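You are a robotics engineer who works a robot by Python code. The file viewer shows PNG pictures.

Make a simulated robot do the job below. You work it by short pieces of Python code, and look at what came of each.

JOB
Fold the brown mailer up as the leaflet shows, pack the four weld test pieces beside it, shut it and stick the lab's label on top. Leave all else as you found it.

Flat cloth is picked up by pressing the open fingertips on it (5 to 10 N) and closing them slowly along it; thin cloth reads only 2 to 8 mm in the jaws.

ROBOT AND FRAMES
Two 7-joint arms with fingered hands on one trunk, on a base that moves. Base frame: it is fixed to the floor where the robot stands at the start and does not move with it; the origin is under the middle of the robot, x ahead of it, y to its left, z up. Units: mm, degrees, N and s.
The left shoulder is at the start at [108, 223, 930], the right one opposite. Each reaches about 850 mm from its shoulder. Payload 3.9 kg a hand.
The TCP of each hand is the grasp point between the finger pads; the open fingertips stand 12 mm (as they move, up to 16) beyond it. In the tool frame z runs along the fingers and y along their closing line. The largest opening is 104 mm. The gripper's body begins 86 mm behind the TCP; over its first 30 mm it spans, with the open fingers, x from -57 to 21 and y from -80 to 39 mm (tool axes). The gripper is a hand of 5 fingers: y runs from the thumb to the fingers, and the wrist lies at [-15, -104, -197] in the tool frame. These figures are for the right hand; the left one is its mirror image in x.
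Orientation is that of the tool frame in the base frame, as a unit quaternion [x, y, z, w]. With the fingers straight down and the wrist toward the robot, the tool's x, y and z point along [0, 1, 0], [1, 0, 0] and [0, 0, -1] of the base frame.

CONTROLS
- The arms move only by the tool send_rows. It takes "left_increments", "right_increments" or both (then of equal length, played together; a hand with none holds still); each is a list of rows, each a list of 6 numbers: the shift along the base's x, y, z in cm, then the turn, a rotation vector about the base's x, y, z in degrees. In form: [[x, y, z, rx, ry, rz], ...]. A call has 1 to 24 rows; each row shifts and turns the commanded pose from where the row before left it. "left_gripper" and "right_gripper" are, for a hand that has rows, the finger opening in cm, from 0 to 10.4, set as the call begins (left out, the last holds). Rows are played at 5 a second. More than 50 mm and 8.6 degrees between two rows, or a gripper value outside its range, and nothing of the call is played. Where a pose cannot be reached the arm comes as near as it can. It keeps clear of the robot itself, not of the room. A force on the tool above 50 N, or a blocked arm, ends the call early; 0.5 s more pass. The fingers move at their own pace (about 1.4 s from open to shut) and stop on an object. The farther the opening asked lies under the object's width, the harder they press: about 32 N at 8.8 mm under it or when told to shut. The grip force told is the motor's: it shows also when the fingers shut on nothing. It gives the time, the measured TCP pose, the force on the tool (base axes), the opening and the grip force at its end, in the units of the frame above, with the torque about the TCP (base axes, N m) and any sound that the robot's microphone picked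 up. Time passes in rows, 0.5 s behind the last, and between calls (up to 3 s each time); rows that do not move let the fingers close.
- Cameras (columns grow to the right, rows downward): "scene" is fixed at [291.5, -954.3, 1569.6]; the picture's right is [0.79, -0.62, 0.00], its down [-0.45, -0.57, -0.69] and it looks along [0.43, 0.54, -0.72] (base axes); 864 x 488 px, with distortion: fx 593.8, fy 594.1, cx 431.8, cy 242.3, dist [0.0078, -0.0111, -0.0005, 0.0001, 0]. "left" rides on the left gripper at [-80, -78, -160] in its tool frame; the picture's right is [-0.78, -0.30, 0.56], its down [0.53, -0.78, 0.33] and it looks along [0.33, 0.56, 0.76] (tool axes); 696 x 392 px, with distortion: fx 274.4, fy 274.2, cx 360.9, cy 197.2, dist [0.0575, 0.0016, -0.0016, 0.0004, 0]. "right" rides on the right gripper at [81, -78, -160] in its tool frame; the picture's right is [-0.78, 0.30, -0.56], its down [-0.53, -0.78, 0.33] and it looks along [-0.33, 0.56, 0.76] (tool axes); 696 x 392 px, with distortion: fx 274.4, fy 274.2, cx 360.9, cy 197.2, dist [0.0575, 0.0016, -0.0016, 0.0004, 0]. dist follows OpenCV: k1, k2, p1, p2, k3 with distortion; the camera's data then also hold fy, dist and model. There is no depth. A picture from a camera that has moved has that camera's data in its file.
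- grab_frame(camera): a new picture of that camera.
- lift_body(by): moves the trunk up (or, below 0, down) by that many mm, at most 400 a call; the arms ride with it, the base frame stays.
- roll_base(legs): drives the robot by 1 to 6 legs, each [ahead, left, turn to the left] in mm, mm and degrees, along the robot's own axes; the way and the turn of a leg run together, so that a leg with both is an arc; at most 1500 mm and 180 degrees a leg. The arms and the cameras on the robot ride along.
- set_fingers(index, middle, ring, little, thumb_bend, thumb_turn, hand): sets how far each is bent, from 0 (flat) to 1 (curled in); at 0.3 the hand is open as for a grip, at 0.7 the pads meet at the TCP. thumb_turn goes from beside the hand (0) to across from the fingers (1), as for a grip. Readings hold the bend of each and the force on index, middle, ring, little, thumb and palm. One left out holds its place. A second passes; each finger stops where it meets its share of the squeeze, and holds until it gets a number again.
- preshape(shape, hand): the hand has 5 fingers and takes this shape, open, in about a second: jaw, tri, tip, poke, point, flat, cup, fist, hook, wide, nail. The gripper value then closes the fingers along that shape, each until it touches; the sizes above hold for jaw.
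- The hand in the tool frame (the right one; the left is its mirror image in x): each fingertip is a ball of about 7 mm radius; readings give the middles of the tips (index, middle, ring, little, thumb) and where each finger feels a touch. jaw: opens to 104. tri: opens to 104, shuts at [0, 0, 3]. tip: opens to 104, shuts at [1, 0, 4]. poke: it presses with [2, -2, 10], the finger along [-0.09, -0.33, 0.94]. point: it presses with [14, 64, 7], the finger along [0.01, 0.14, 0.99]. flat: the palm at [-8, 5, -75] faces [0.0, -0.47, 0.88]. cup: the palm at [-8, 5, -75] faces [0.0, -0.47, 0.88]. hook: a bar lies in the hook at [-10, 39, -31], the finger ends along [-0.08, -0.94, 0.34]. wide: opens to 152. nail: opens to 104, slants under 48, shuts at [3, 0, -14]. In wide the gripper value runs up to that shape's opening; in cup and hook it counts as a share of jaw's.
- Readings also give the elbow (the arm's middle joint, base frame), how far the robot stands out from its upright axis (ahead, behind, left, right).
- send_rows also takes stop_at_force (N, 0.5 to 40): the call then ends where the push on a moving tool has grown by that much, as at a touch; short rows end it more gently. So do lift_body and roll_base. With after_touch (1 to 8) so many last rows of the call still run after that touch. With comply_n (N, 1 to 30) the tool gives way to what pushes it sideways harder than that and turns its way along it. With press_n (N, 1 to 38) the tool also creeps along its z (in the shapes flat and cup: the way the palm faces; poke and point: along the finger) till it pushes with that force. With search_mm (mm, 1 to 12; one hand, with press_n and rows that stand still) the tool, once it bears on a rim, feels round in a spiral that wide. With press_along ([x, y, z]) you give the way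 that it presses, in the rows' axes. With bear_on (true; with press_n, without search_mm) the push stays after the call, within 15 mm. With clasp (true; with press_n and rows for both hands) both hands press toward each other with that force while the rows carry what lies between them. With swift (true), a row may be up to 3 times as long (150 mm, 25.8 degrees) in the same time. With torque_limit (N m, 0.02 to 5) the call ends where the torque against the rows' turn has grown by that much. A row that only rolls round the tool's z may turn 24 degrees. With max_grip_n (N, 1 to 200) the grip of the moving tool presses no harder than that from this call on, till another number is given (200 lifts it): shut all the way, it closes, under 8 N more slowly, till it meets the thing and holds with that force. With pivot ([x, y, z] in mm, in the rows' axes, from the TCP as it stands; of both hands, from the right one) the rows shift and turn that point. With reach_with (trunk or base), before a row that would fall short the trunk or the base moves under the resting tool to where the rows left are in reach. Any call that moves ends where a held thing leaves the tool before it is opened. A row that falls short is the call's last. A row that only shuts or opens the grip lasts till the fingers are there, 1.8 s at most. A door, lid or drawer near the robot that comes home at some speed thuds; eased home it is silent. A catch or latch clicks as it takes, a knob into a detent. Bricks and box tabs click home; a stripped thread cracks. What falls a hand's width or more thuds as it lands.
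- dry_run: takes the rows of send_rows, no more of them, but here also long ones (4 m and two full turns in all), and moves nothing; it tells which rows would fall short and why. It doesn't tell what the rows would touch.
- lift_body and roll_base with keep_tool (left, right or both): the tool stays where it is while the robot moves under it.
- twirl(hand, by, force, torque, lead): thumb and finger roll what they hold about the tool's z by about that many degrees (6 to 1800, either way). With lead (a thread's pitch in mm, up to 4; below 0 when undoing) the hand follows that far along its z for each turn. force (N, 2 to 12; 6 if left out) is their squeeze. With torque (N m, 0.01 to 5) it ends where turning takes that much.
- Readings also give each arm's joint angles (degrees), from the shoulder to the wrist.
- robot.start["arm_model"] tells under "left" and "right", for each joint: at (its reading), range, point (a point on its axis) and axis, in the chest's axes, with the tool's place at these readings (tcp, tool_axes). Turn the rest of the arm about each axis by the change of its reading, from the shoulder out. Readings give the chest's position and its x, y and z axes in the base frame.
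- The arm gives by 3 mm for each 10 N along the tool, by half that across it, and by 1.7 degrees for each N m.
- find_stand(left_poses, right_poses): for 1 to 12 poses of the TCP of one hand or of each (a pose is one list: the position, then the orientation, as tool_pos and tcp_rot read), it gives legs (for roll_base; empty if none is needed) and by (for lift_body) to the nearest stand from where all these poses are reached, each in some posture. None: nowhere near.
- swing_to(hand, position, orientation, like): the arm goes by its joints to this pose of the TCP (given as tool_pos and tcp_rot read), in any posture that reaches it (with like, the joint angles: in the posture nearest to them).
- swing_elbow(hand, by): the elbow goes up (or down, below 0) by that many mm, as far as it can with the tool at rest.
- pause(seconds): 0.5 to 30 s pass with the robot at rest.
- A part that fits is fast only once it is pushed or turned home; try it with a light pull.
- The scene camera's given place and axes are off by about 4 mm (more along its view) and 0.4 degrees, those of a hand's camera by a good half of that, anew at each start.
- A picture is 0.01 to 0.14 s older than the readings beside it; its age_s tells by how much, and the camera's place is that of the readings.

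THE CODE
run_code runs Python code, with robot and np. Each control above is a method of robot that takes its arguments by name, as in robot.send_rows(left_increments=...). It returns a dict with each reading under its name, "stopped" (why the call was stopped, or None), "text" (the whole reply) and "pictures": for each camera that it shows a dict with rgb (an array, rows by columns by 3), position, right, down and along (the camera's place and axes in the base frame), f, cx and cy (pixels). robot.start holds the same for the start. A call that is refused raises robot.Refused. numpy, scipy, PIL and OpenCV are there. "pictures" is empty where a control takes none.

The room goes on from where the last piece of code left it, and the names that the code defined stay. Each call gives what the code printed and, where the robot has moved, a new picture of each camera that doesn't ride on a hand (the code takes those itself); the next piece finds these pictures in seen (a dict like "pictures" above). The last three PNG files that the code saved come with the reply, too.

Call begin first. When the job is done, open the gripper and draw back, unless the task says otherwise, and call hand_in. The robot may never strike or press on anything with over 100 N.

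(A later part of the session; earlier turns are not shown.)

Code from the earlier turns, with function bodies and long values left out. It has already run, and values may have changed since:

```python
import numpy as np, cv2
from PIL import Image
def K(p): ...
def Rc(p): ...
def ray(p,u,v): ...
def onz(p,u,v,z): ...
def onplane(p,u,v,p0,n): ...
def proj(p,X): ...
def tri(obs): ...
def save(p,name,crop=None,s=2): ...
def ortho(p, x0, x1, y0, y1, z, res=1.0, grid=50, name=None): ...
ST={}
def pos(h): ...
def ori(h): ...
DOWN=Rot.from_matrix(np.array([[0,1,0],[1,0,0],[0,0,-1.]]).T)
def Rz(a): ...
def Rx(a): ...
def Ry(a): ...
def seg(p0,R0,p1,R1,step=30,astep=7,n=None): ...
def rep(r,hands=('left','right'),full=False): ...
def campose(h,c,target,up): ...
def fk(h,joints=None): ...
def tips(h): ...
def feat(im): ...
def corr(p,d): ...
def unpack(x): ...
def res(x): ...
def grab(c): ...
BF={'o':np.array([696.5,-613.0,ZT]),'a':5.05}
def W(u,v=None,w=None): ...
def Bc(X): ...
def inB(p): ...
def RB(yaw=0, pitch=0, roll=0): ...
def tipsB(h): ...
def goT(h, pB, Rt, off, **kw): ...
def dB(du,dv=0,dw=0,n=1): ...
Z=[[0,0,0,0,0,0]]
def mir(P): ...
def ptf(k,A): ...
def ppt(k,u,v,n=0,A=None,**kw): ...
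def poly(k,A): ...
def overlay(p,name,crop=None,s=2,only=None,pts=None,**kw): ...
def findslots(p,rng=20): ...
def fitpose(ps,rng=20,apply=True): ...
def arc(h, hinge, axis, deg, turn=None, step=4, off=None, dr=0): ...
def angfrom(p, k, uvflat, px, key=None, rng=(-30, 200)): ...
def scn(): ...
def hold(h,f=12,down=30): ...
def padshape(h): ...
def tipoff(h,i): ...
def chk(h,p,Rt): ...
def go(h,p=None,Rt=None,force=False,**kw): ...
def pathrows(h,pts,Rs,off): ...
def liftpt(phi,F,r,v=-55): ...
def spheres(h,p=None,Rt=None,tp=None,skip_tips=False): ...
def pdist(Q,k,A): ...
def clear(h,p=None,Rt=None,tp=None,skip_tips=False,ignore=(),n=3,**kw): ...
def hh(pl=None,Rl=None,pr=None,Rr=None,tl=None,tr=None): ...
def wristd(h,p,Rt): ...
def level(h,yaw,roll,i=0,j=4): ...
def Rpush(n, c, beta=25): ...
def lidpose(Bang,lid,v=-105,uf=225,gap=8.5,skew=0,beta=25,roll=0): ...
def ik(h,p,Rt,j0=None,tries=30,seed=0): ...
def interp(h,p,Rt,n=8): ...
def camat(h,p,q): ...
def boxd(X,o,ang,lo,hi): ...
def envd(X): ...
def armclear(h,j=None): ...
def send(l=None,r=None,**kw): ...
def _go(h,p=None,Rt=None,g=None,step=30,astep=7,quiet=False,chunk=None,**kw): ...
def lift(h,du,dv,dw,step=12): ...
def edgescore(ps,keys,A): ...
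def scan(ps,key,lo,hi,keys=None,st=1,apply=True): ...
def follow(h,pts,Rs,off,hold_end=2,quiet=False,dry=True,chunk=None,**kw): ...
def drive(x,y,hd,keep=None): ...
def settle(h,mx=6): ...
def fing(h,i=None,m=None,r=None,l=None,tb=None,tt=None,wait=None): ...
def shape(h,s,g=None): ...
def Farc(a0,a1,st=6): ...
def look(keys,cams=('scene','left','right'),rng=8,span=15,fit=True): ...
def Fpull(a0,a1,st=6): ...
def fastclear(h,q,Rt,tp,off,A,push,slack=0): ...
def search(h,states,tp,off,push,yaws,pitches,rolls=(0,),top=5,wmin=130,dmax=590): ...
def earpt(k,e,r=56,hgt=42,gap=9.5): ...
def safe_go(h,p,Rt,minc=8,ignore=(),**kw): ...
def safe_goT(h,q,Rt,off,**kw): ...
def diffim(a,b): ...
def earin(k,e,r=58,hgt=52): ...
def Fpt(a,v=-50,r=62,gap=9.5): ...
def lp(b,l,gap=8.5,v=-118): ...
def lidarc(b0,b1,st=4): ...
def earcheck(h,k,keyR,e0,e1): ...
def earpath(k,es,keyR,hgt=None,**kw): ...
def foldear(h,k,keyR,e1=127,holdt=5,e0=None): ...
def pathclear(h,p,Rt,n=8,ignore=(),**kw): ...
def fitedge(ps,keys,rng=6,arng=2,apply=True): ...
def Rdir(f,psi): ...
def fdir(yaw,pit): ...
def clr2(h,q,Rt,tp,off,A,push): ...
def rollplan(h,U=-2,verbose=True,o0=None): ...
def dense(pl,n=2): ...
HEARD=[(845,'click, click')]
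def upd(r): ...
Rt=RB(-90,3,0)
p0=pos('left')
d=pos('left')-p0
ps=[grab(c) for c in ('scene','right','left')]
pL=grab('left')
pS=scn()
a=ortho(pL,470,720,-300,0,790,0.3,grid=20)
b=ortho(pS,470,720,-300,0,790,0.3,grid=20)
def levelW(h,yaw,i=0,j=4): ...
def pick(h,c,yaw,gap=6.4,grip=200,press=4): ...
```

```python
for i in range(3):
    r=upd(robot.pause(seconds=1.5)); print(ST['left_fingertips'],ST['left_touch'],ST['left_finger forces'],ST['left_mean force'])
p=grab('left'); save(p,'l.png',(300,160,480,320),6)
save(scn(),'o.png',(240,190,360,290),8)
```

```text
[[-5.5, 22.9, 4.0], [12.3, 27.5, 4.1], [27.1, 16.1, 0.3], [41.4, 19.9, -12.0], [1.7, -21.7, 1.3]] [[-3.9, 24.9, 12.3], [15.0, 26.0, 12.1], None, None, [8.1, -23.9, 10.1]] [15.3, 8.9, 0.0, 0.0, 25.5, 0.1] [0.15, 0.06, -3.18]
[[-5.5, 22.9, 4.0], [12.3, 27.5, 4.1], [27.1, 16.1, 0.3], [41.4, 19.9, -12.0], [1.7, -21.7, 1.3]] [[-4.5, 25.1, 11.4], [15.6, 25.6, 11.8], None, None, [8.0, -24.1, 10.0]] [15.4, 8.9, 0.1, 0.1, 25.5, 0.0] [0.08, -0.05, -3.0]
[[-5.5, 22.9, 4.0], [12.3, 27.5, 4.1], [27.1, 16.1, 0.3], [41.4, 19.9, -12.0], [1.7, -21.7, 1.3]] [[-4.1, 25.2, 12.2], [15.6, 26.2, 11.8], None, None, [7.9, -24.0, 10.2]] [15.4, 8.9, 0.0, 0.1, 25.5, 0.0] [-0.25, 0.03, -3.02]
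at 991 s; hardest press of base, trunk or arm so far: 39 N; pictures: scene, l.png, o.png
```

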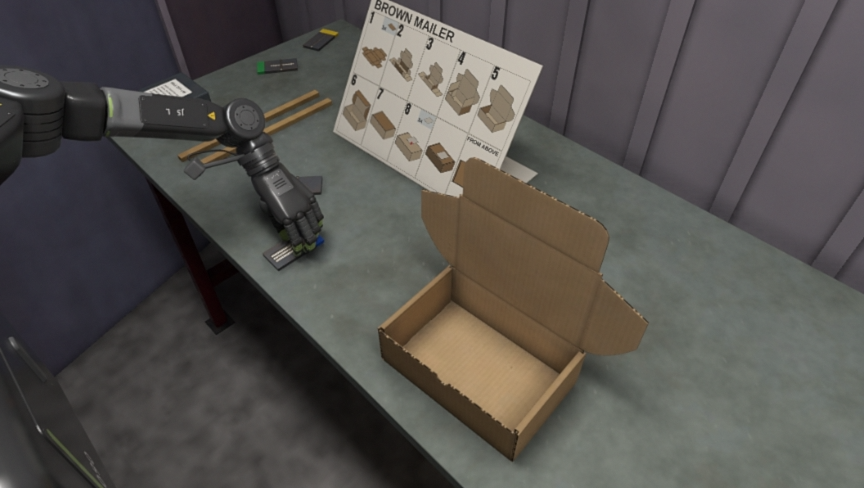

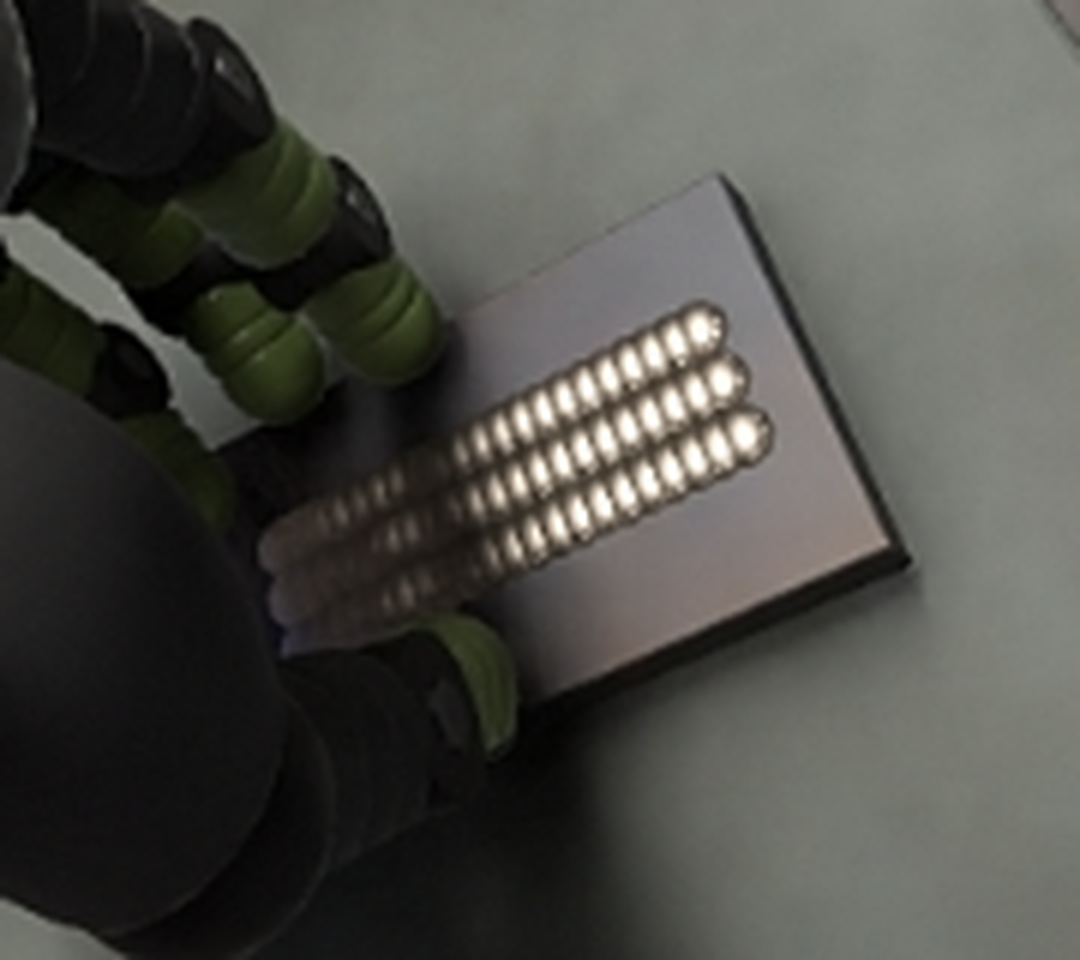

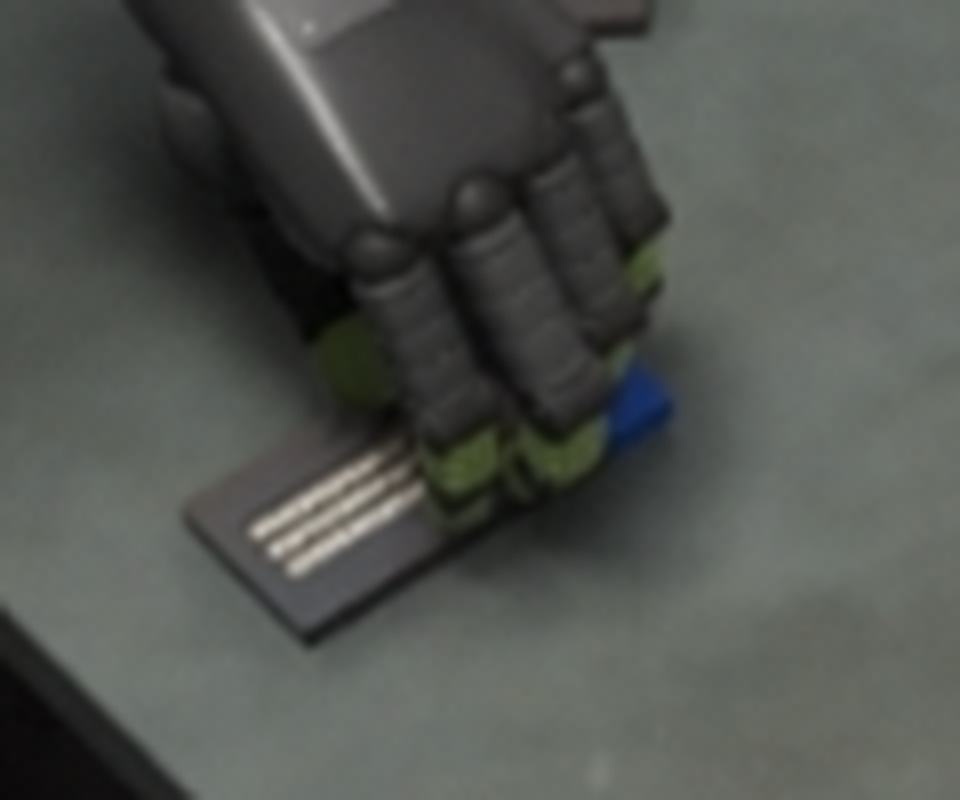

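```python
r=send(l=[[0,0,-.1,0,0,0]]*10,stop_at_force=3.0); 
r=send(l=Z*5,lg=6.6,quiet=True); lift('left',0,0,30)
def fitplate(ps,c,hd,z=789,L=100,Wd=50,rng=5,arng=5):
    def sc(x):
        tot=[]
        for p in ps:
            if 'g' not in p:
                f=cv2.GaussianBlur(np.log(p['rgb'].astype('f4')+12),(0,0),0.8); p['g']=(cv2.Sobel(f,cv2.CV_32F,1,0),cv2.Sobel(f,cv2.CV_32F,0,1))
            Q=Rz(x[2]).apply([[-L/2,-Wd/2,0],[L/2,-Wd/2,0],[L/2,Wd/2,0],[-L/2,Wd/2,0]])+[x[0],x[1],z]
            X=np.vstack([np.linspace(a,b,25) for a,b in zip(Q,np.roll(Q,-1,0))]); D=np.repeat((np.roll(Q,-1,0)-Q)/100,25,0)
            uv=proj(p,X); t=proj(p,X+D)-uv; t/=np.linalg.norm(t,axis=1)[:,None]
            gx,gy=[cv2.remap(g,uv[:,:1].astype('f4'),uv[:,1:].astype('f4'),cv2.INTER_LINEAR)[:,0] for g in p['g']]
            tot.append(np.clip(np.linalg.norm(gx*t[:,1:]-gy*t[:,:1],axis=1)-.7*np.linalg.norm(gx*t[:,:1]+gy*t[:,1:],axis=1),-.3,1.5))
        return np.concatenate(tot).mean()
    g=np.arange(-rng,rng+.1,1.25); best=max((sc([c[0]+a,c[1]+b,hd+d]),c[0]+a,c[1]+b,hd+d) for a in g for b in g for d in np.arange(-arng,arng+.1,1.5))
    from scipy.optimize import minimize
    x0=np.array(best[1:]); m=minimize(lambda x:-sc(x),x0,method='Nelder-Mead',options=dict(initial_simplex=x0+np.vstack([np.zeros(3),np.eye(3)*.7]),xatol=.1,fatol=1e-3)); x=m.x
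    ims=[]
    for p in ps:
        Q=Rz(x[2]).apply([[-L/2,-Wd/2,0],[L/2,-Wd/2,0],[L/2,Wd/2,0],[-L/2,Wd/2,0]])+[x[0],x[1],z]
        im=ortho(p,x[0]-80,x[0]+80,x[1]-80,x[1]+80,z,0.3,grid=0); uv=np.c_[(x[1]+80-Q[:,1])/.3,(x[0]+80-Q[:,0])/.3]
        cv2.polylines(im,[np.round(uv).astype('i4')],True,(0,255,255),1); ims.append(im[:533,:533])
    Image.fromarray(np.hstack(ims)).save('f.png'); print('plate',x.round(1),'score %.2f'%-m.fun); return x
x=fitplate([grab('left')],(540.7,-222),8.6,rng=7,arng=8)
pick('left',x[:2],x[2]-90,grip=11)
print(ST['left_fingertips'],ST['left_touch'])
```

```text
t=993 stopped=stopped in row 7 (left hand): the force on the tool changed by as much as was asked; the commanded pose now lies on the row's line, as far along as the tool got
  left pos [ 537.9 -222.   799.9] F [0.9 0.7 1. ] gap 27.1 gf 31.8 ff [16.0, 8.4, 0.1, 0.0, 26.9, 0.0]
  TEXT: left joints allow a turn about the tool's z of: [290.0, -50.0] | hardest press of base, trunk or arm so far: 39 N | stops so far: 3 | stopped in row 7 (left hand): the force on the tool changed by as much as was asked; the commanded pose now lies on the row's line, as far along as the tool got
plate [ 537.  -219.3    5.2] score 0.82
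touch True [[532.3, -259.7, 788.3], [548.8, -258.0, 787.5], [531.6, -180.5, 787.7]]
t=1005 stopped=None
  left pos [ 536.6 -218.4  792. ] F [0.3 1.2 3.7] gap 43.9 gf 10.9 ff [4.6, 3.4, 1.4, 0.0, 13.0, 0.0]
  TEXT: left joints allow a turn about the tool's z of: [290.0, -50.0] | hardest press of base, trunk or arm so far: 39 N | stops so far: 3
[[533.0, -247.9, 788.0], [549.5, -246.4, 788.0], [566.6, -244.5, 792.4], [534.2, -188.1, 787.4]] [[-6.1, 23.3, 4.1], [11.4, 24.9, 4.1], [27.0, 24.0, 3.0], None, [-0.7, -27.7, 5.2]]
t=1006 stopped=stopped in row 6 (left hand): the held thing left the tool; the commanded pose is now the measured one
  left pos [ 535.  -219.6  803.2] F [ 0.1 -0.2 -0.4] gap 21.1 gf 0.0 ff [0.0, 0.0, 0.1, 0.1, 0.0, 0.0]
  TEXT: left joints allow a turn about the tool's z of: [290.0, -50.0] | hardest press of base, trunk or arm so far: 39 N | stops so far: 3 | stopped in row 6 (left hand): the held thing left the tool; the commanded pose is now the measured one
[-0.52, -0.49, -0.9]
[[-6.0, 17.8, 3.9], [11.2, 18.8, 4.3], [27.6, 21.3, -0.2], [43.0, 17.3, -12.1], [0.3, -18.4, 3.1]] [[-6.1, 23.3, 4.1], [11.4, 24.9, 4.1], [27.0, 24.0, 3.0], None, [-0.7, -27.7, 5.2]]
at 1006 s; hardest press of base, trunk or arm so far: 39 N; pictures: scene, f.png
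```

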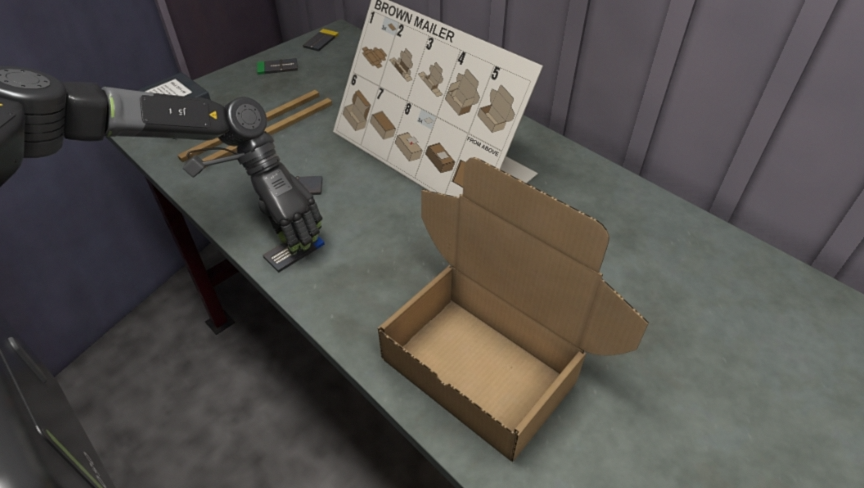

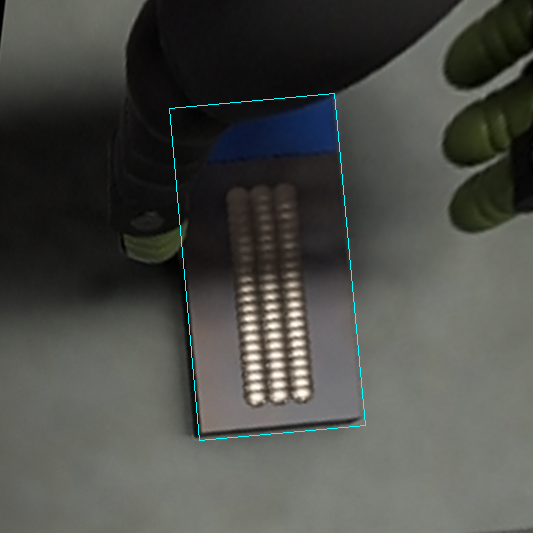

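```python
send(l=Z*4,lg=6.6,max_grip_n=200,quiet=True); lift('left',0,0,35)
x=fitplate([grab('left')],x[:2],x[2],rng=5,arng=6)
shape('left','nail')
ims=[]
for g in (7.0,6.2,5.6,5.2,4.8,4.4):
    send(l=Z*4,lg=g,quiet=True); settle('left'); print(g,ST['left_finger_gap'],ST['left_fingertips'],ST['left_bend'])
    if g in(6.2,5.2,4.4): ims.append(np.array(Image.fromarray(grab('left')['rgb']).crop((290,130,440,350)).resize((600,880),Image.LANCZOS)))
Image.fromarray(np.hstack(ims)).save('l.png')
```

```text
plate [ 537.1 -222.3    6.2] score 0.98
7.0 70.5 [[1.2, 42.0, 3.0], [9.8, -4.3, -47.3], [24.9, -7.5, -54.9], [36.8, -7.9, -60.9], [-0.1, -43.3, 2.4]] [0.44, 0.93, 0.95, 0.96, 0.44, 1.0]
6.2 61.8 [[0.1, 38.1, -4.5], [9.5, -4.0, -46.6], [24.8, -7.1, -55.6], [36.2, -8.2, -61.8], [-0.4, -38.2, -4.0]] [0.49, 0.93, 0.95, 0.96, 0.38, 1.0]
5.6 55.8 [[0.2, 34.6, -8.3], [9.5, -4.0, -46.6], [24.8, -7.1, -55.6], [36.6, -8.0, -61.9], [0.6, -35.9, -9.0]] [0.54, 0.93, 0.95, 0.96, 0.38, 1.0]
5.2 52.1 [[-0.3, 33.3, -10.6], [9.5, -4.0, -46.6], [25.1, -7.5, -55.7], [36.6, -8.0, -61.9], [0.6, -33.8, -12.6]] [0.57, 0.93, 0.95, 0.96, 0.38, 1.0]
4.8 48.2 [[-0.7, 31.2, -13.9], [9.5, -4.0, -46.6], [24.8, -6.4, -55.2], [37.0, -7.8, -62.5], [-1.4, -32.3, -13.9]] [0.6, 0.93, 0.95, 0.96, 0.39, 1.0]
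4.4 44.1 [[-1.2, 29.2, -13.7], [9.5, -4.0, -46.6], [24.8, -6.4, -55.2], [37.1, -7.3, -60.5], [-0.8, -30.0, -15.6]] [0.63, 0.93, 0.95, 0.96, 0.41, 1.0]
at 1027 s; hardest press of base, trunk or arm so far: 39 N; pictures: scene, f.png, l.png
```

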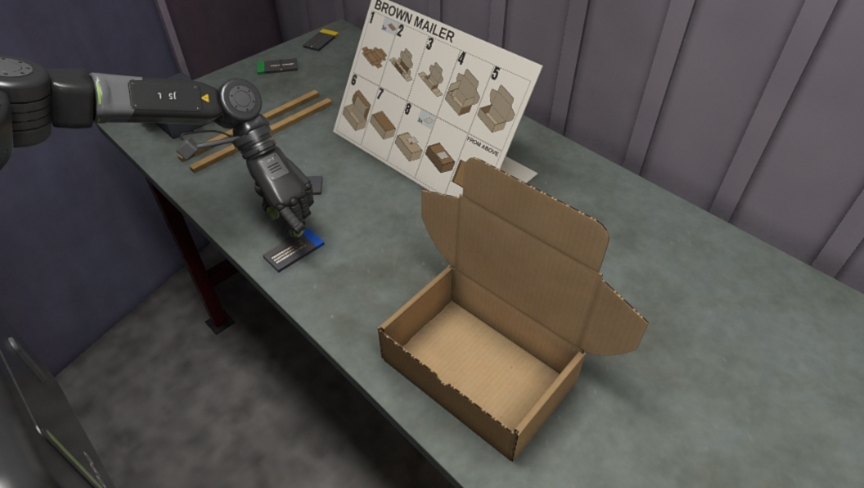

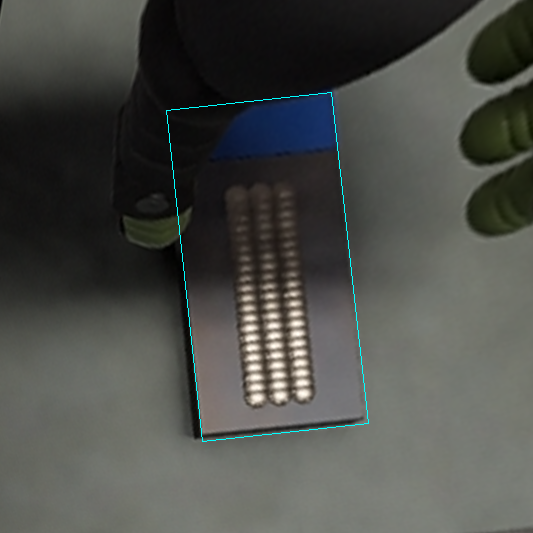

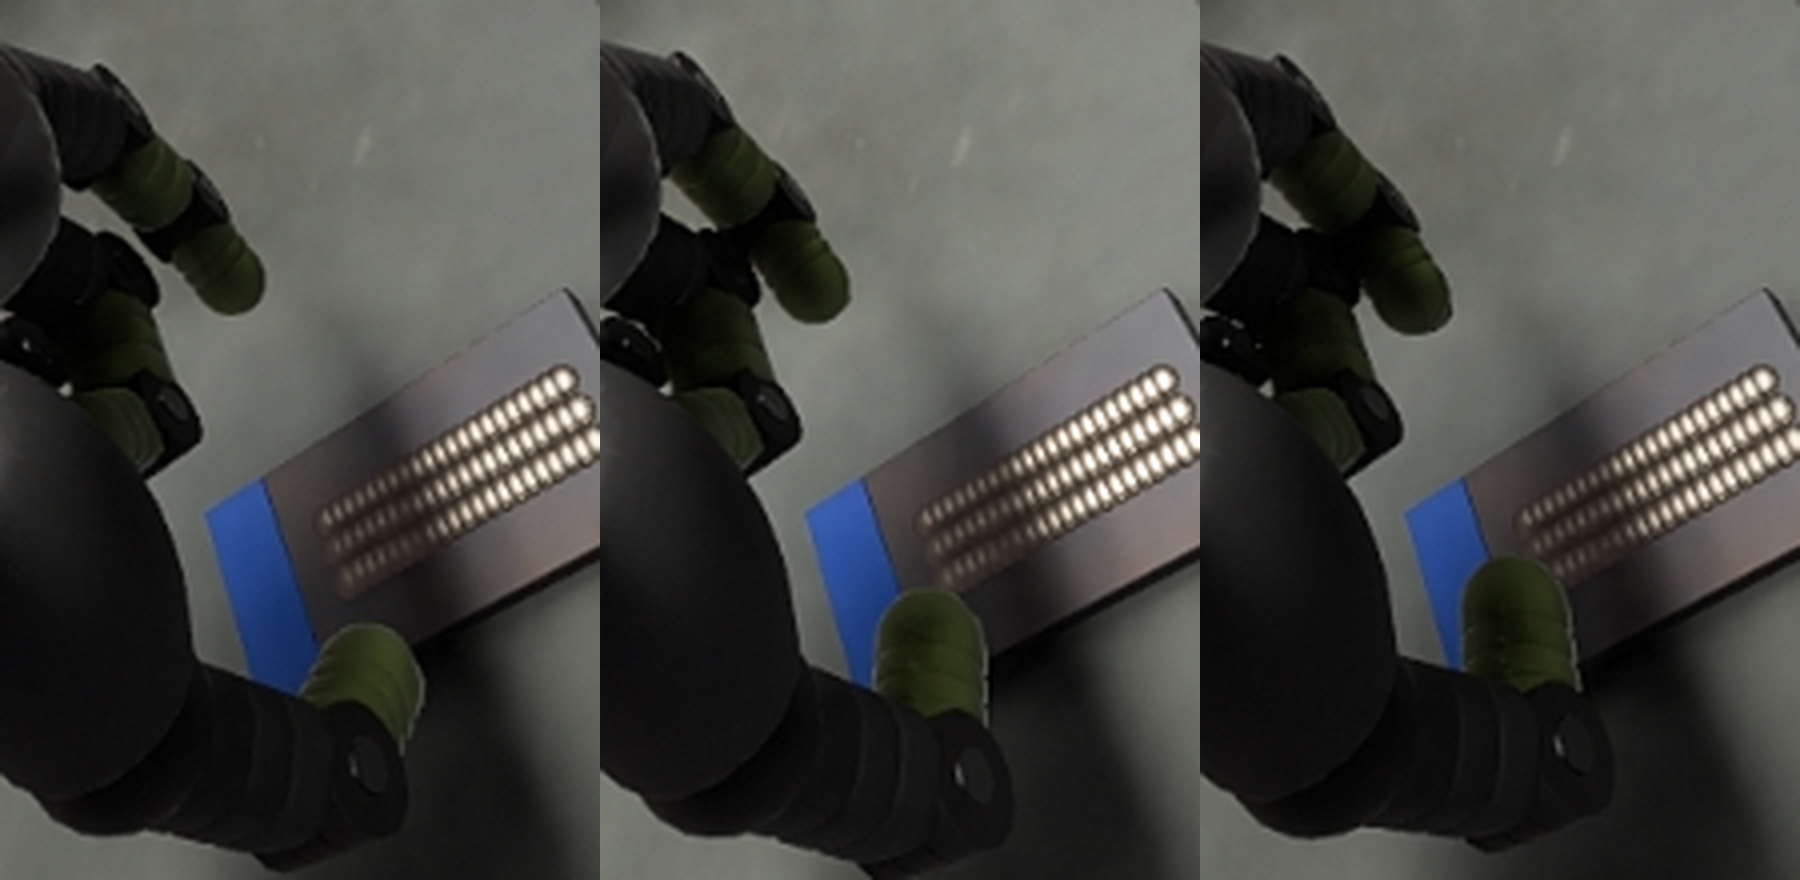

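```python
def nailmid(h): tp=np.array(ST[h+'_fingertips']); return (tp[0]+tp[4])/2
def pickn(h,c,yaw,z0=781,grip=20,g0=5.8,steps=(5.4,5.0),liftit=True):
    send(**{h[0]:Z*4,h[0]+'g':g0},max_grip_n=200,quiet=True); settle(h)
    Rt=Rz(yaw)*DOWN; off=nailmid(h)
    go(h,np.array([c[0],c[1],z0+45])-Rt.apply(off),Rt,quiet=True,step=20)
    go(h,np.array([c[0],c[1],z0+22])-Rt.apply(off),Rt,quiet=True,step=10)
    e=np.array([c[0],c[1],z0+22])-(pos(h)+ori(h).apply(off))
    r=send(**{h[0]:[[e[0]/10,e[1]/10,0,0,0,0]]+[[0,0,-.2,0,0,0]]*10},stop_at_force=2,quiet=True)
    print('touch',r['stopped'] is not None,tips(h)[[0,4]].round(1).tolist())
    if tips(h)[[0,4],2].min()>z0+11.5: raise RuntimeError('tips too high')
    for g in steps:
        send(**{h[0]:Z*3,h[0]+'g':g},quiet=True)
        r=send(**{h[0]:[[0,0,-.1,0,0,0]]*7},stop_at_force=2.5,quiet=True)
        r=send(**{h[0]:Z*4},press_n=5,press_along=[0,0,-1],quiet=True)
        print(g,r[h+'_finger_gap'],tips(h)[[0,4]].round(1).tolist(),r[h+'_force'],r[h+'_finger forces'])
    r=send(**{h[0]:Z*9,h[0]+'g':0.0},press_n=5,press_along=[0,0,-1],max_grip_n=grip); print(tips(h)[[0,4]].round(1).tolist(),ST[h+'_fingertips'][0::4],ST[h+'_touch'])
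    if liftit:
        r=send(**{h[0]:[[0,0,.3,0,0,0]]*4+Z*5}); print(ST.get(h+'_mean force'),tips(h)[[0,4]].round(1).tolist(),ST[h+'_fingertips'][0::4],ST[h+'_touch'])
pickn('left',(538,-222.5),6.2-90)
p=grab('left'); save(p,'l.png',(300,160,480,320),6)
save(scn(),'o.png',(240,190,360,290),8)
```

```text
touch True [[543.2, -258.8, 788.2], [535.0, -186.6, 789.5]]
5.4 53.9 [[543.7, -256.8, 789.2], [535.2, -188.5, 789.9]] [-1.2, 0.8, 3.9] [3.7, 0.1, 0.1, 0.1, 1.1, 0.0]
5.0 51.1 [[542.4, -252.9, 789.3], [536.4, -192.2, 789.0]] [0.0, -0.3, 5.5] [7.6, 0.1, 0.1, 0.1, 5.8, 0.0]
t=1043 stopped=None
  left pos [ 539.3 -223.1  776.3] F [ 0.5 -0.2  5.4] gap 50.6 gf 20.2 ff [18.7, 0.0, 0.0, 0.0, 18.9, 0.0]
  TEXT: left joints allow a turn about the tool's z of: [300.0, -50.0] | hardest press of base, trunk or arm so far: 39 N | stops so far: 3
[[541.7, -252.3, 788.1], [535.4, -193.9, 788.8]] [[-0.9, 29.3, -11.7], [-0.6, -29.4, -12.6]] [[-1.1, 25.1, -10.2], None, None, None, [0.4, -24.9, -10.6]]
t=1045 stopped=None
  left pos [ 541.7 -223.6  784.5] F [ 0.3  0.4 -3.4] gap 50.4 gf 19.5 ff [15.3, 0.0, 0.1, 0.1, 15.0, 0.1]
  TEXT: left joints allow a turn about the tool's z of: [290.0, -50.0] | hardest press of base, trunk or arm so far: 39 N | stops so far: 3
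[0.14, -0.08, -3.12] [[544.1, -252.8, 796.2], [537.8, -194.5, 797.1]] [[-0.9, 29.3, -11.7], [-0.6, -29.4, -12.6]] [[-1.0, 25.1, -11.8], None, None, None, [-0.9, -24.7, -11.7]]
at 1045 s; hardest press of base, trunk or arm so far: 39 N; pictures: scene, l.png, o.png
```

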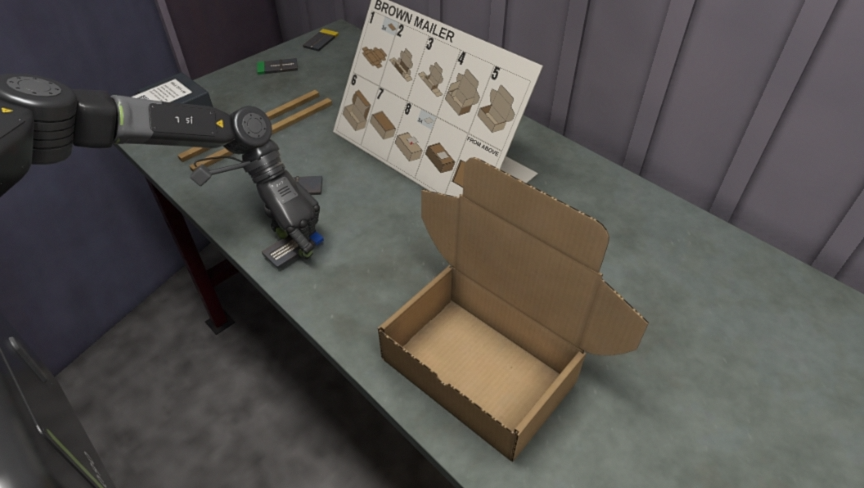

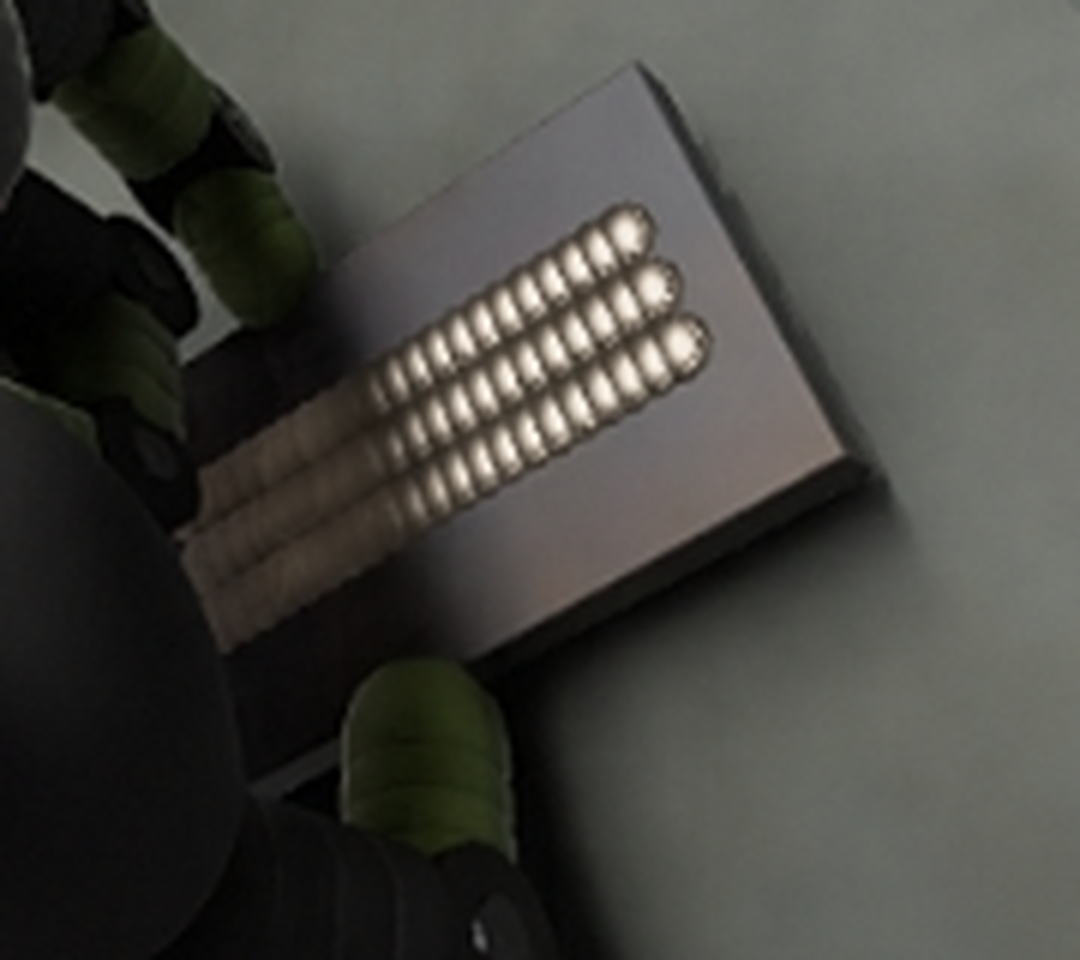

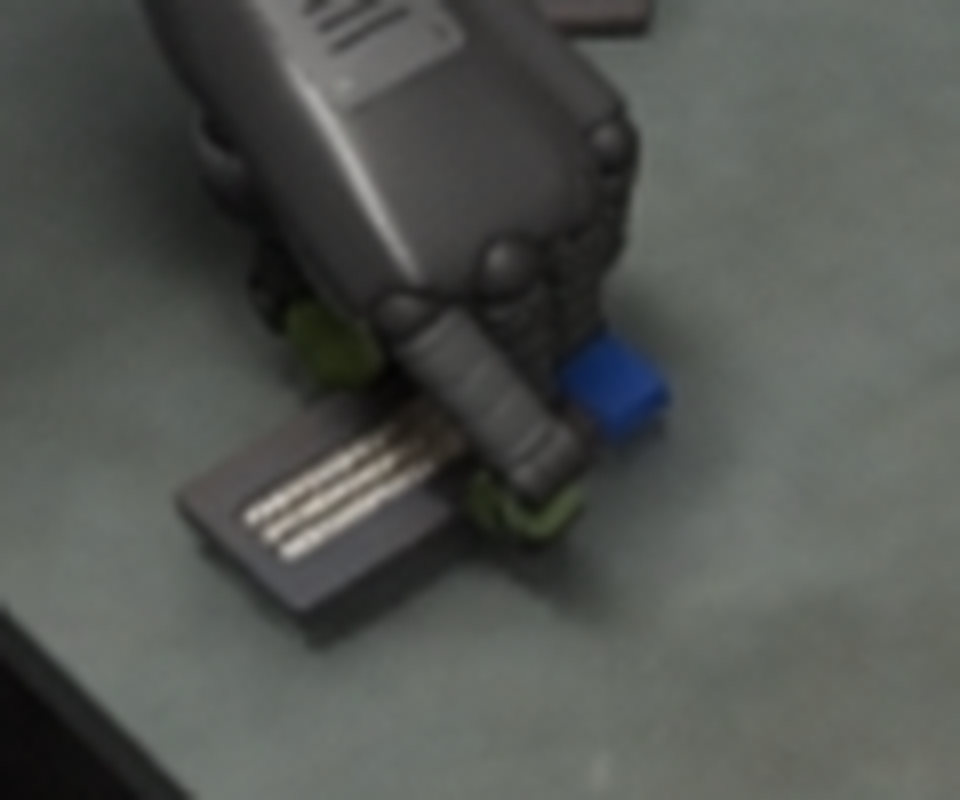

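```python
def heldok(h):
    t=ST[h+'_touch']; print('  touch',t[0],t[4],'gap',ST[h+'_finger_gap'],'F',ST[h+'_force'])
    if ST[h+'_finger_gap']<44: raise RuntimeError('grip lost?')
h='left'
send(l=[[0,0,.6,0,0,0]]*4+Z*5,quiet=True); heldok(h)
Rb=RB(-90,0,0); offn=nailmid(h)
print(clear(h,W(-10,-45,10.5)-Rb.apply(offn),Rb,ignore=('floor','table'),n=4), clear(h,W(-10,38,10.5)-Rb.apply(offn),Rb,ignore=('floor','table'),n=4),wristd(h,W(-10,-45,10.5)-Rb.apply(offn),Rb))
go(h,pos(h)+[0,0,85],quiet=True,step=10); heldok(h)
safe_goT(h,(-20,200,125),Rb,offn,step=15); heldok(h)
safe_goT(h,(-10,-45,120),Rb,offn,step=15); heldok(h)
safe_goT(h,(-10,-45,28),Rb,offn,step=12,minc=3); heldok(h)
print(armclear(h),tipsB(h)[[0,4]])
save(grab('left'),'l.png')
```

```text
touch [-0.8, 24.9, -12.2] [-1.0, -25.3, -11.4] gap 50.4 F [-0.5, -1.1, -2.7]
[(6, 'iR', 'pip'), (12, 'eFR', 'pip'), (14, 'oR', 'pip'), (20, 'eBR', 'pip')] [(12, 'iL', 'tm'), (16, 'bL', 'tb'), (18, 'eFL', 'tm'), (20, 'oL', 'tm')] 585
  touch [-1.1, 25.2, -11.6] [-0.4, -24.5, -12.8] gap 50.4 F [-0.4, -0.6, -2.6]
  touch [0.9, 24.8, -8.9] [3.0, -25.5, -3.6] gap 51.7 F [0.6, 0.2, -2.9]
  touch [1.2, 24.4, -9.3] [2.9, -25.7, -4.0] gap 51.8 F [0.7, -0.1, -2.9]
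  touch [0.8, 24.8, -9.2] [3.1, -25.2, -4.0] gap 51.8 F [0.4, 0.2, -2.5]
[(162, 'table'), (299, 'leaflet')] [[-11.4 -75.   28.7]
 [-11.5 -16.2  29. ]]
at 1060 s; hardest press of base, trunk or arm so far: 39 N; pictures: scene, l.png
```

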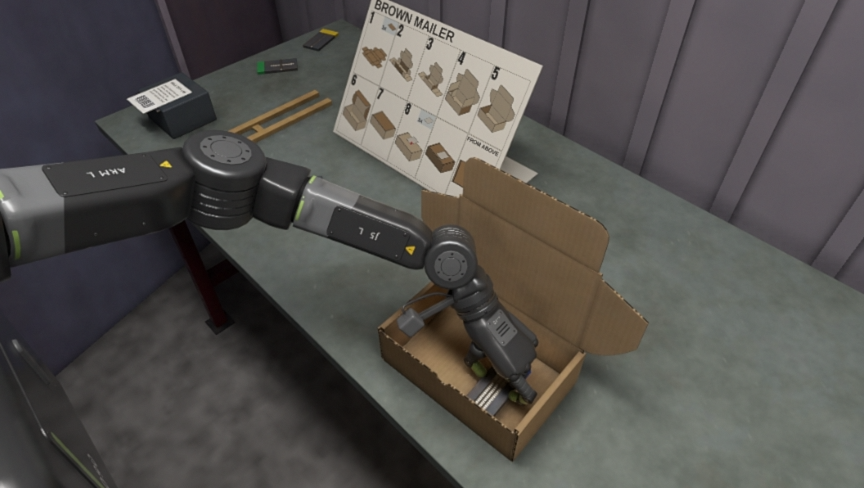

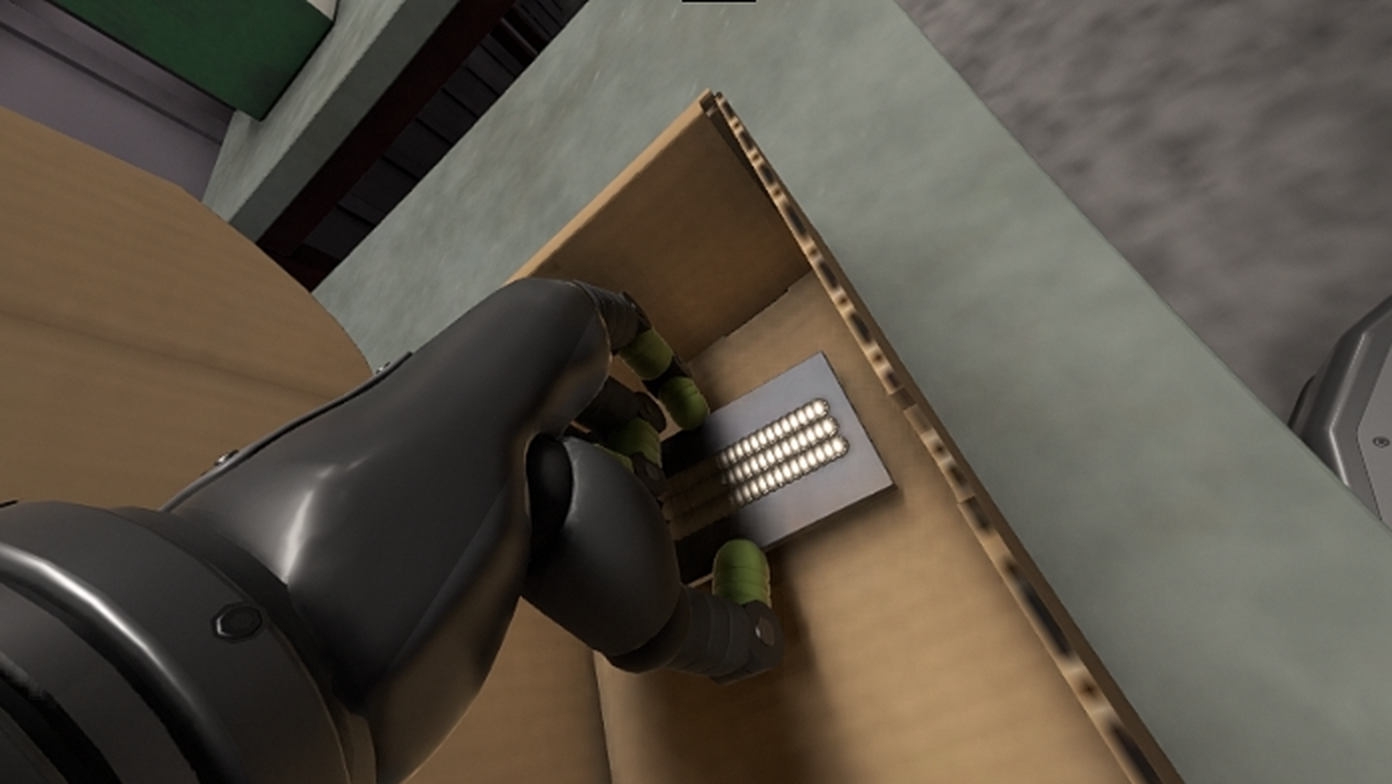

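```python
def putdown(h,maxd=26):
    r=send(**{h[0]:dB(0,0,-maxd,min(24,int(maxd/1.3)))},stop_at_force=3.5)
    print(tipsB(h)[[0,4]].round(1).tolist())
    if not r['stopped']: raise RuntimeError('no touch')
    send(**{h[0]:dB(0,0,4,3)+Z*3,h[0]+'g':5.9},max_grip_n=200,quiet=True); print(ST[h+'_force'],ST[h+'_finger forces'])
    lift(h,0,0,25,step=8)
send(l=dB(6,1,0,3),quiet=True)
putdown('left')
p=grab('left'); save(p,'l.png')
safe_goT(h,(-15,-35,125),Rb,offn,step=20,minc=3)
```

```text
t=1064 stopped=stopped in row 12 (left hand): the force on the tool changed by as much as was asked; the commanded pose now lies on the row's line, as far along as the tool got
  left pos [ 640.6 -661.5  784.4] F [ 0.1 -0.7 -2.5] gap 51.0 gf 20.3 ff [13.7, 0.0, 0.1, 0.0, 15.4, 0.0]
  TEXT: left joints allow a turn about the tool's z of: [20.0, -10.0] | hardest press of base, trunk or arm so far: 39 N | stops so far: 3 | stopped in row 12 (left hand): the force on the tool changed by as much as was asked; the commanded pose now lies on the row's line, as far along as the tool got
[[-4.0, -73.4, 15.1], [-2.8, -14.1, 16.3]]
[0.6, 1.2, 0.4] [0.1, 0.0, 0.0, 0.0, 0.1, 0.0]
at 1069 s; hardest press of base, trunk or arm so far: 39 N; pictures: scene, l.png
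```

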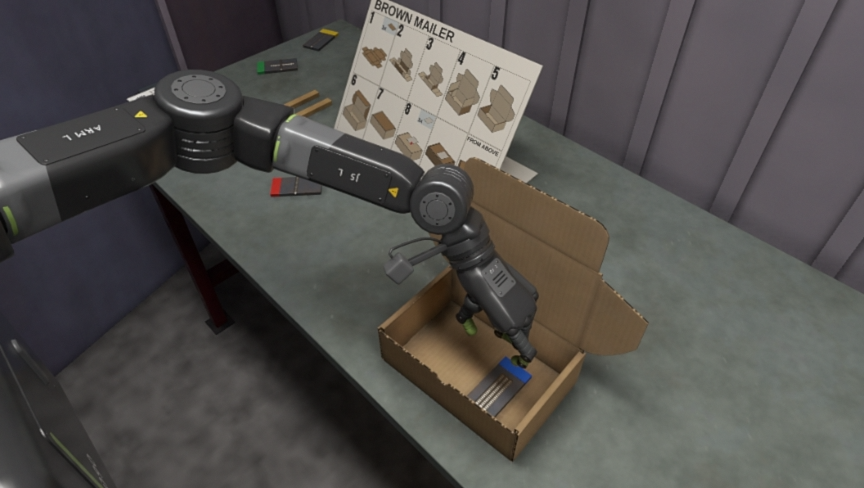

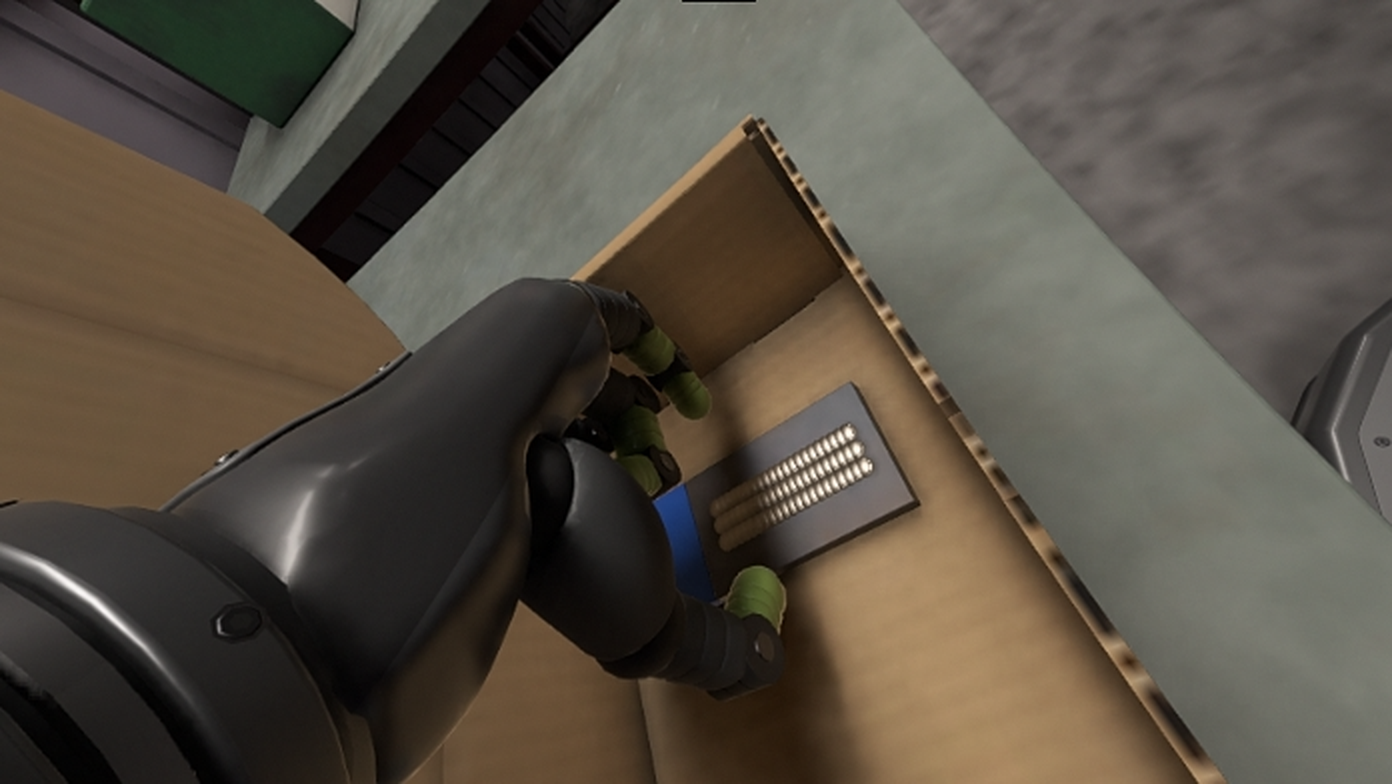

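```python
safe_goT(h,(-40,220,135),Rb,offn,step=25)
pS=scn()
def guess(p,a,b):
    A=onz(p,*a,789); B=onz(p,*b,789); return (A+B)[:2]/2, np.degrees(np.arctan2(*(B-A)[1::-1])), np.linalg.norm(B-A)
PL={}
ims=[]
for k,a,b in [('red',(271.5,186),(322.5,184.5)),('green',(257.5,66),(298,64.5)),('yellow',(310,48),(330,30))]:
    c,hd,L=guess(pS,a,b); print(k,c,hd,L); PL[k]=fitplate([pS],c,hd,rng=6,arng=9); ims.append(np.array(Image.open('f.png')))
Image.fromarray(np.hstack(ims)).save('f.png')
x=PL['red']
for yaw in (x[2]+90,x[2]-90):
    Rt=Rz(yaw)*DOWN; p=np.array([x[0],x[1],777]); print(yaw,wristd(h,p,Rt),chk(h,p,Rt)[:200])
```

```text
red [628.6 -79.3] -35.60719464263862 101.30693904058653
plate [626.2 -76.  -33.7] score 0.89
green [817.  358.6] -34.1544595500149 101.55681576299706
plate [817.1 362.5 -26.3] score 0.98
yellow [971.4 410.6] 29.41204929494384 106.59646272782011
plate [974.2 415.   27.9] score 1.22
56.26562557341076 554 left hand would fall short: row 14, 15, 16, 17, 18, 19, 20 (row 14: joint 5, 7 at its end (1 is at the shoulder); short by 7.0 mm and 3.0 degrees; another posture of the arm reaches the last pose; wit
-123.73437442658924 742 left hand would fall short: row 9, 10, 11, 12, 13 (row 9: the arm is stretched; short by 23.0 mm and 3.0 degrees; no clear posture reaches the last pose from here; it does with the base 71.0 mm ahead
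at 1072 s; hardest press of base, trunk or arm so far: 39 N; pictures: scene, f.png
```

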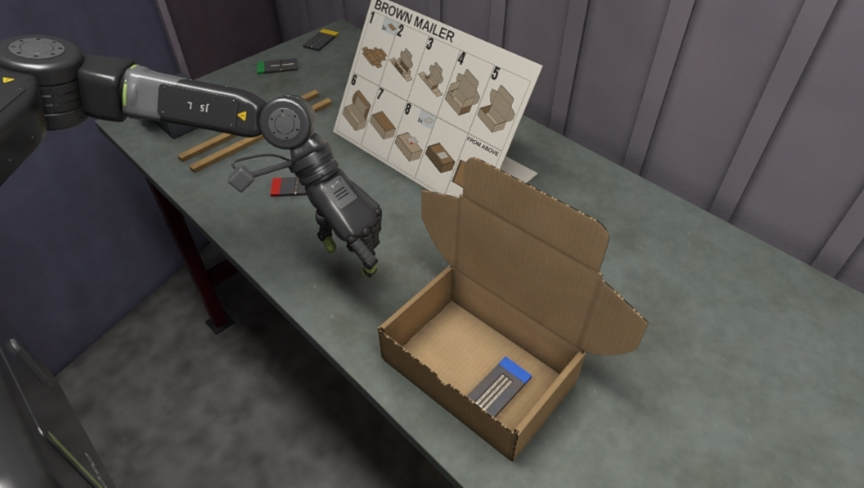

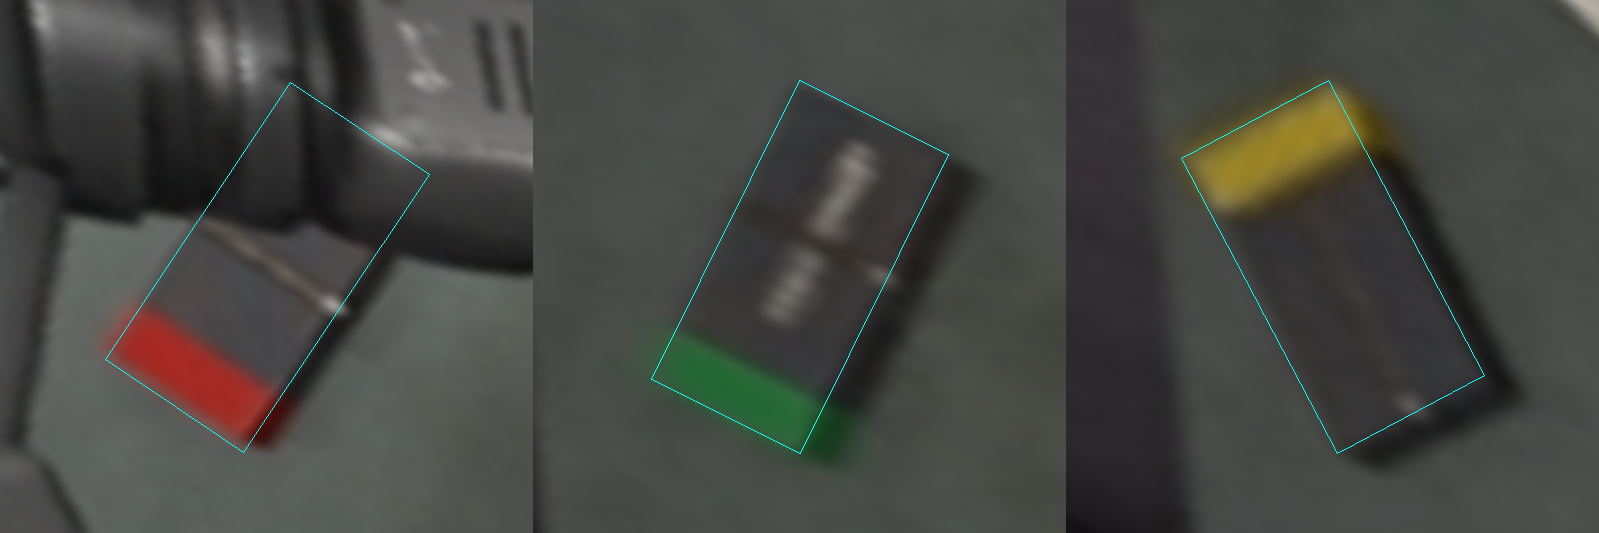

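```python
from contextlib import contextmanager
@contextmanager
def atbase(x,y,hd,dz=0,dx=0):
    c0,a0=ST['chest position'],ST['chest axes']; x0,y0,h0=ST['robot x, y, heading']
    rel=Rz(-h0).apply(np.array(c0)-[x0,y0,0])+[dx,0,dz]
    ST['chest position']=list(Rz(hd).apply(rel)+[x,y,0]); ST['chest axes']=Rz(hd-h0).apply(np.array(a0)).tolist()
    try: yield
    finally: ST['chest position'],ST['chest axes']=c0,a0
def best(h,p,Rt,j0=None,tries=5):
    s=ik(h,np.array(p,float),Rt,j0 if j0 is not None else ST[h+'_joint angles'],tries=tries)
    return (wristd(h,np.array(p,float),Rt),[(x[0],x[1].astype(int).tolist(),x[2].tolist(),armclear(h,x[1])[0]) for x in s[:1]])
for hh_,b,y1,y2 in [('right',(130,-250,5),56,90),('right',(150,-300,5),56,90),('right',(150,-350,5),56,90),('left',(220,-350,5),-124,-90),('left',(200,-350,-5),-124,-90)]:
    with atbase(*b):
        print(hh_,b,'\n  pick',best(hh_,(626,-73,777),Rz(y1)*DOWN),'\n  put ',best(hh_,W(-4,38,0),RB(y2,0,0)))
```

```text
right (130, -250, 5) 
  pick (571, [(21, [74, -2, -111, 58, 69, -29, 26], [466.0, -415.0, 1108.0], (136, 'table'))]) 
  put  (588, [(37, [74, 48, -110, 50, -37, 68, 65], [399.0, -685.0, 1135.0], (141, 'table'))])
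right (150, -300, 5) 
  pick (585, [(14, [66, -8, -97, 52, -121, 37, -158], [462.0, -430.0, 1071.0], (138, 'table'))]) 
  put  (554, [(38, [75, 51, -109, 64, -42, 60, 75], [411.0, -746.0, 1141.0], (144, 'table'))])
right (150, -350, 5) 
  pick (617, [(1, [67, -22, -102, 33, 72, -33, 13], [436.0, -411.0, 1083.0], (142, 'table'))]) 
  put  (542, [(43, [49, 46, -62, 69, -76, 72, 92], [383.0, -781.0, 1056.0], (139, 'table'))])
left (220, -350, 5) 
  pick (556, [(41, [73, 39, -104, 64, -54, 74, 63], [444.0, 84.0, 1121.0], (121, 'leaflet'))]) 
  put  (584, [(7, [53, -16, -79, 52, -118, 49, 158], [466.0, -218.0, 1023.0], (137, 'table'))])
left (200, -350, -5) 
  pick (540, [(40, [64, 52, -90, 69, -61, 75, 67], [442.0, 98.0, 1109.0], (119, 'leaflet'))]) 
  put  (570, [(17, [52, -6, -72, 58, 57, -51, -18], [480.0, -209.0, 1011.0], (137, 'table'))])
at 1072 s; hardest press of base, trunk or arm so far: 39 N; pictures: none, as the robot has not moved
```

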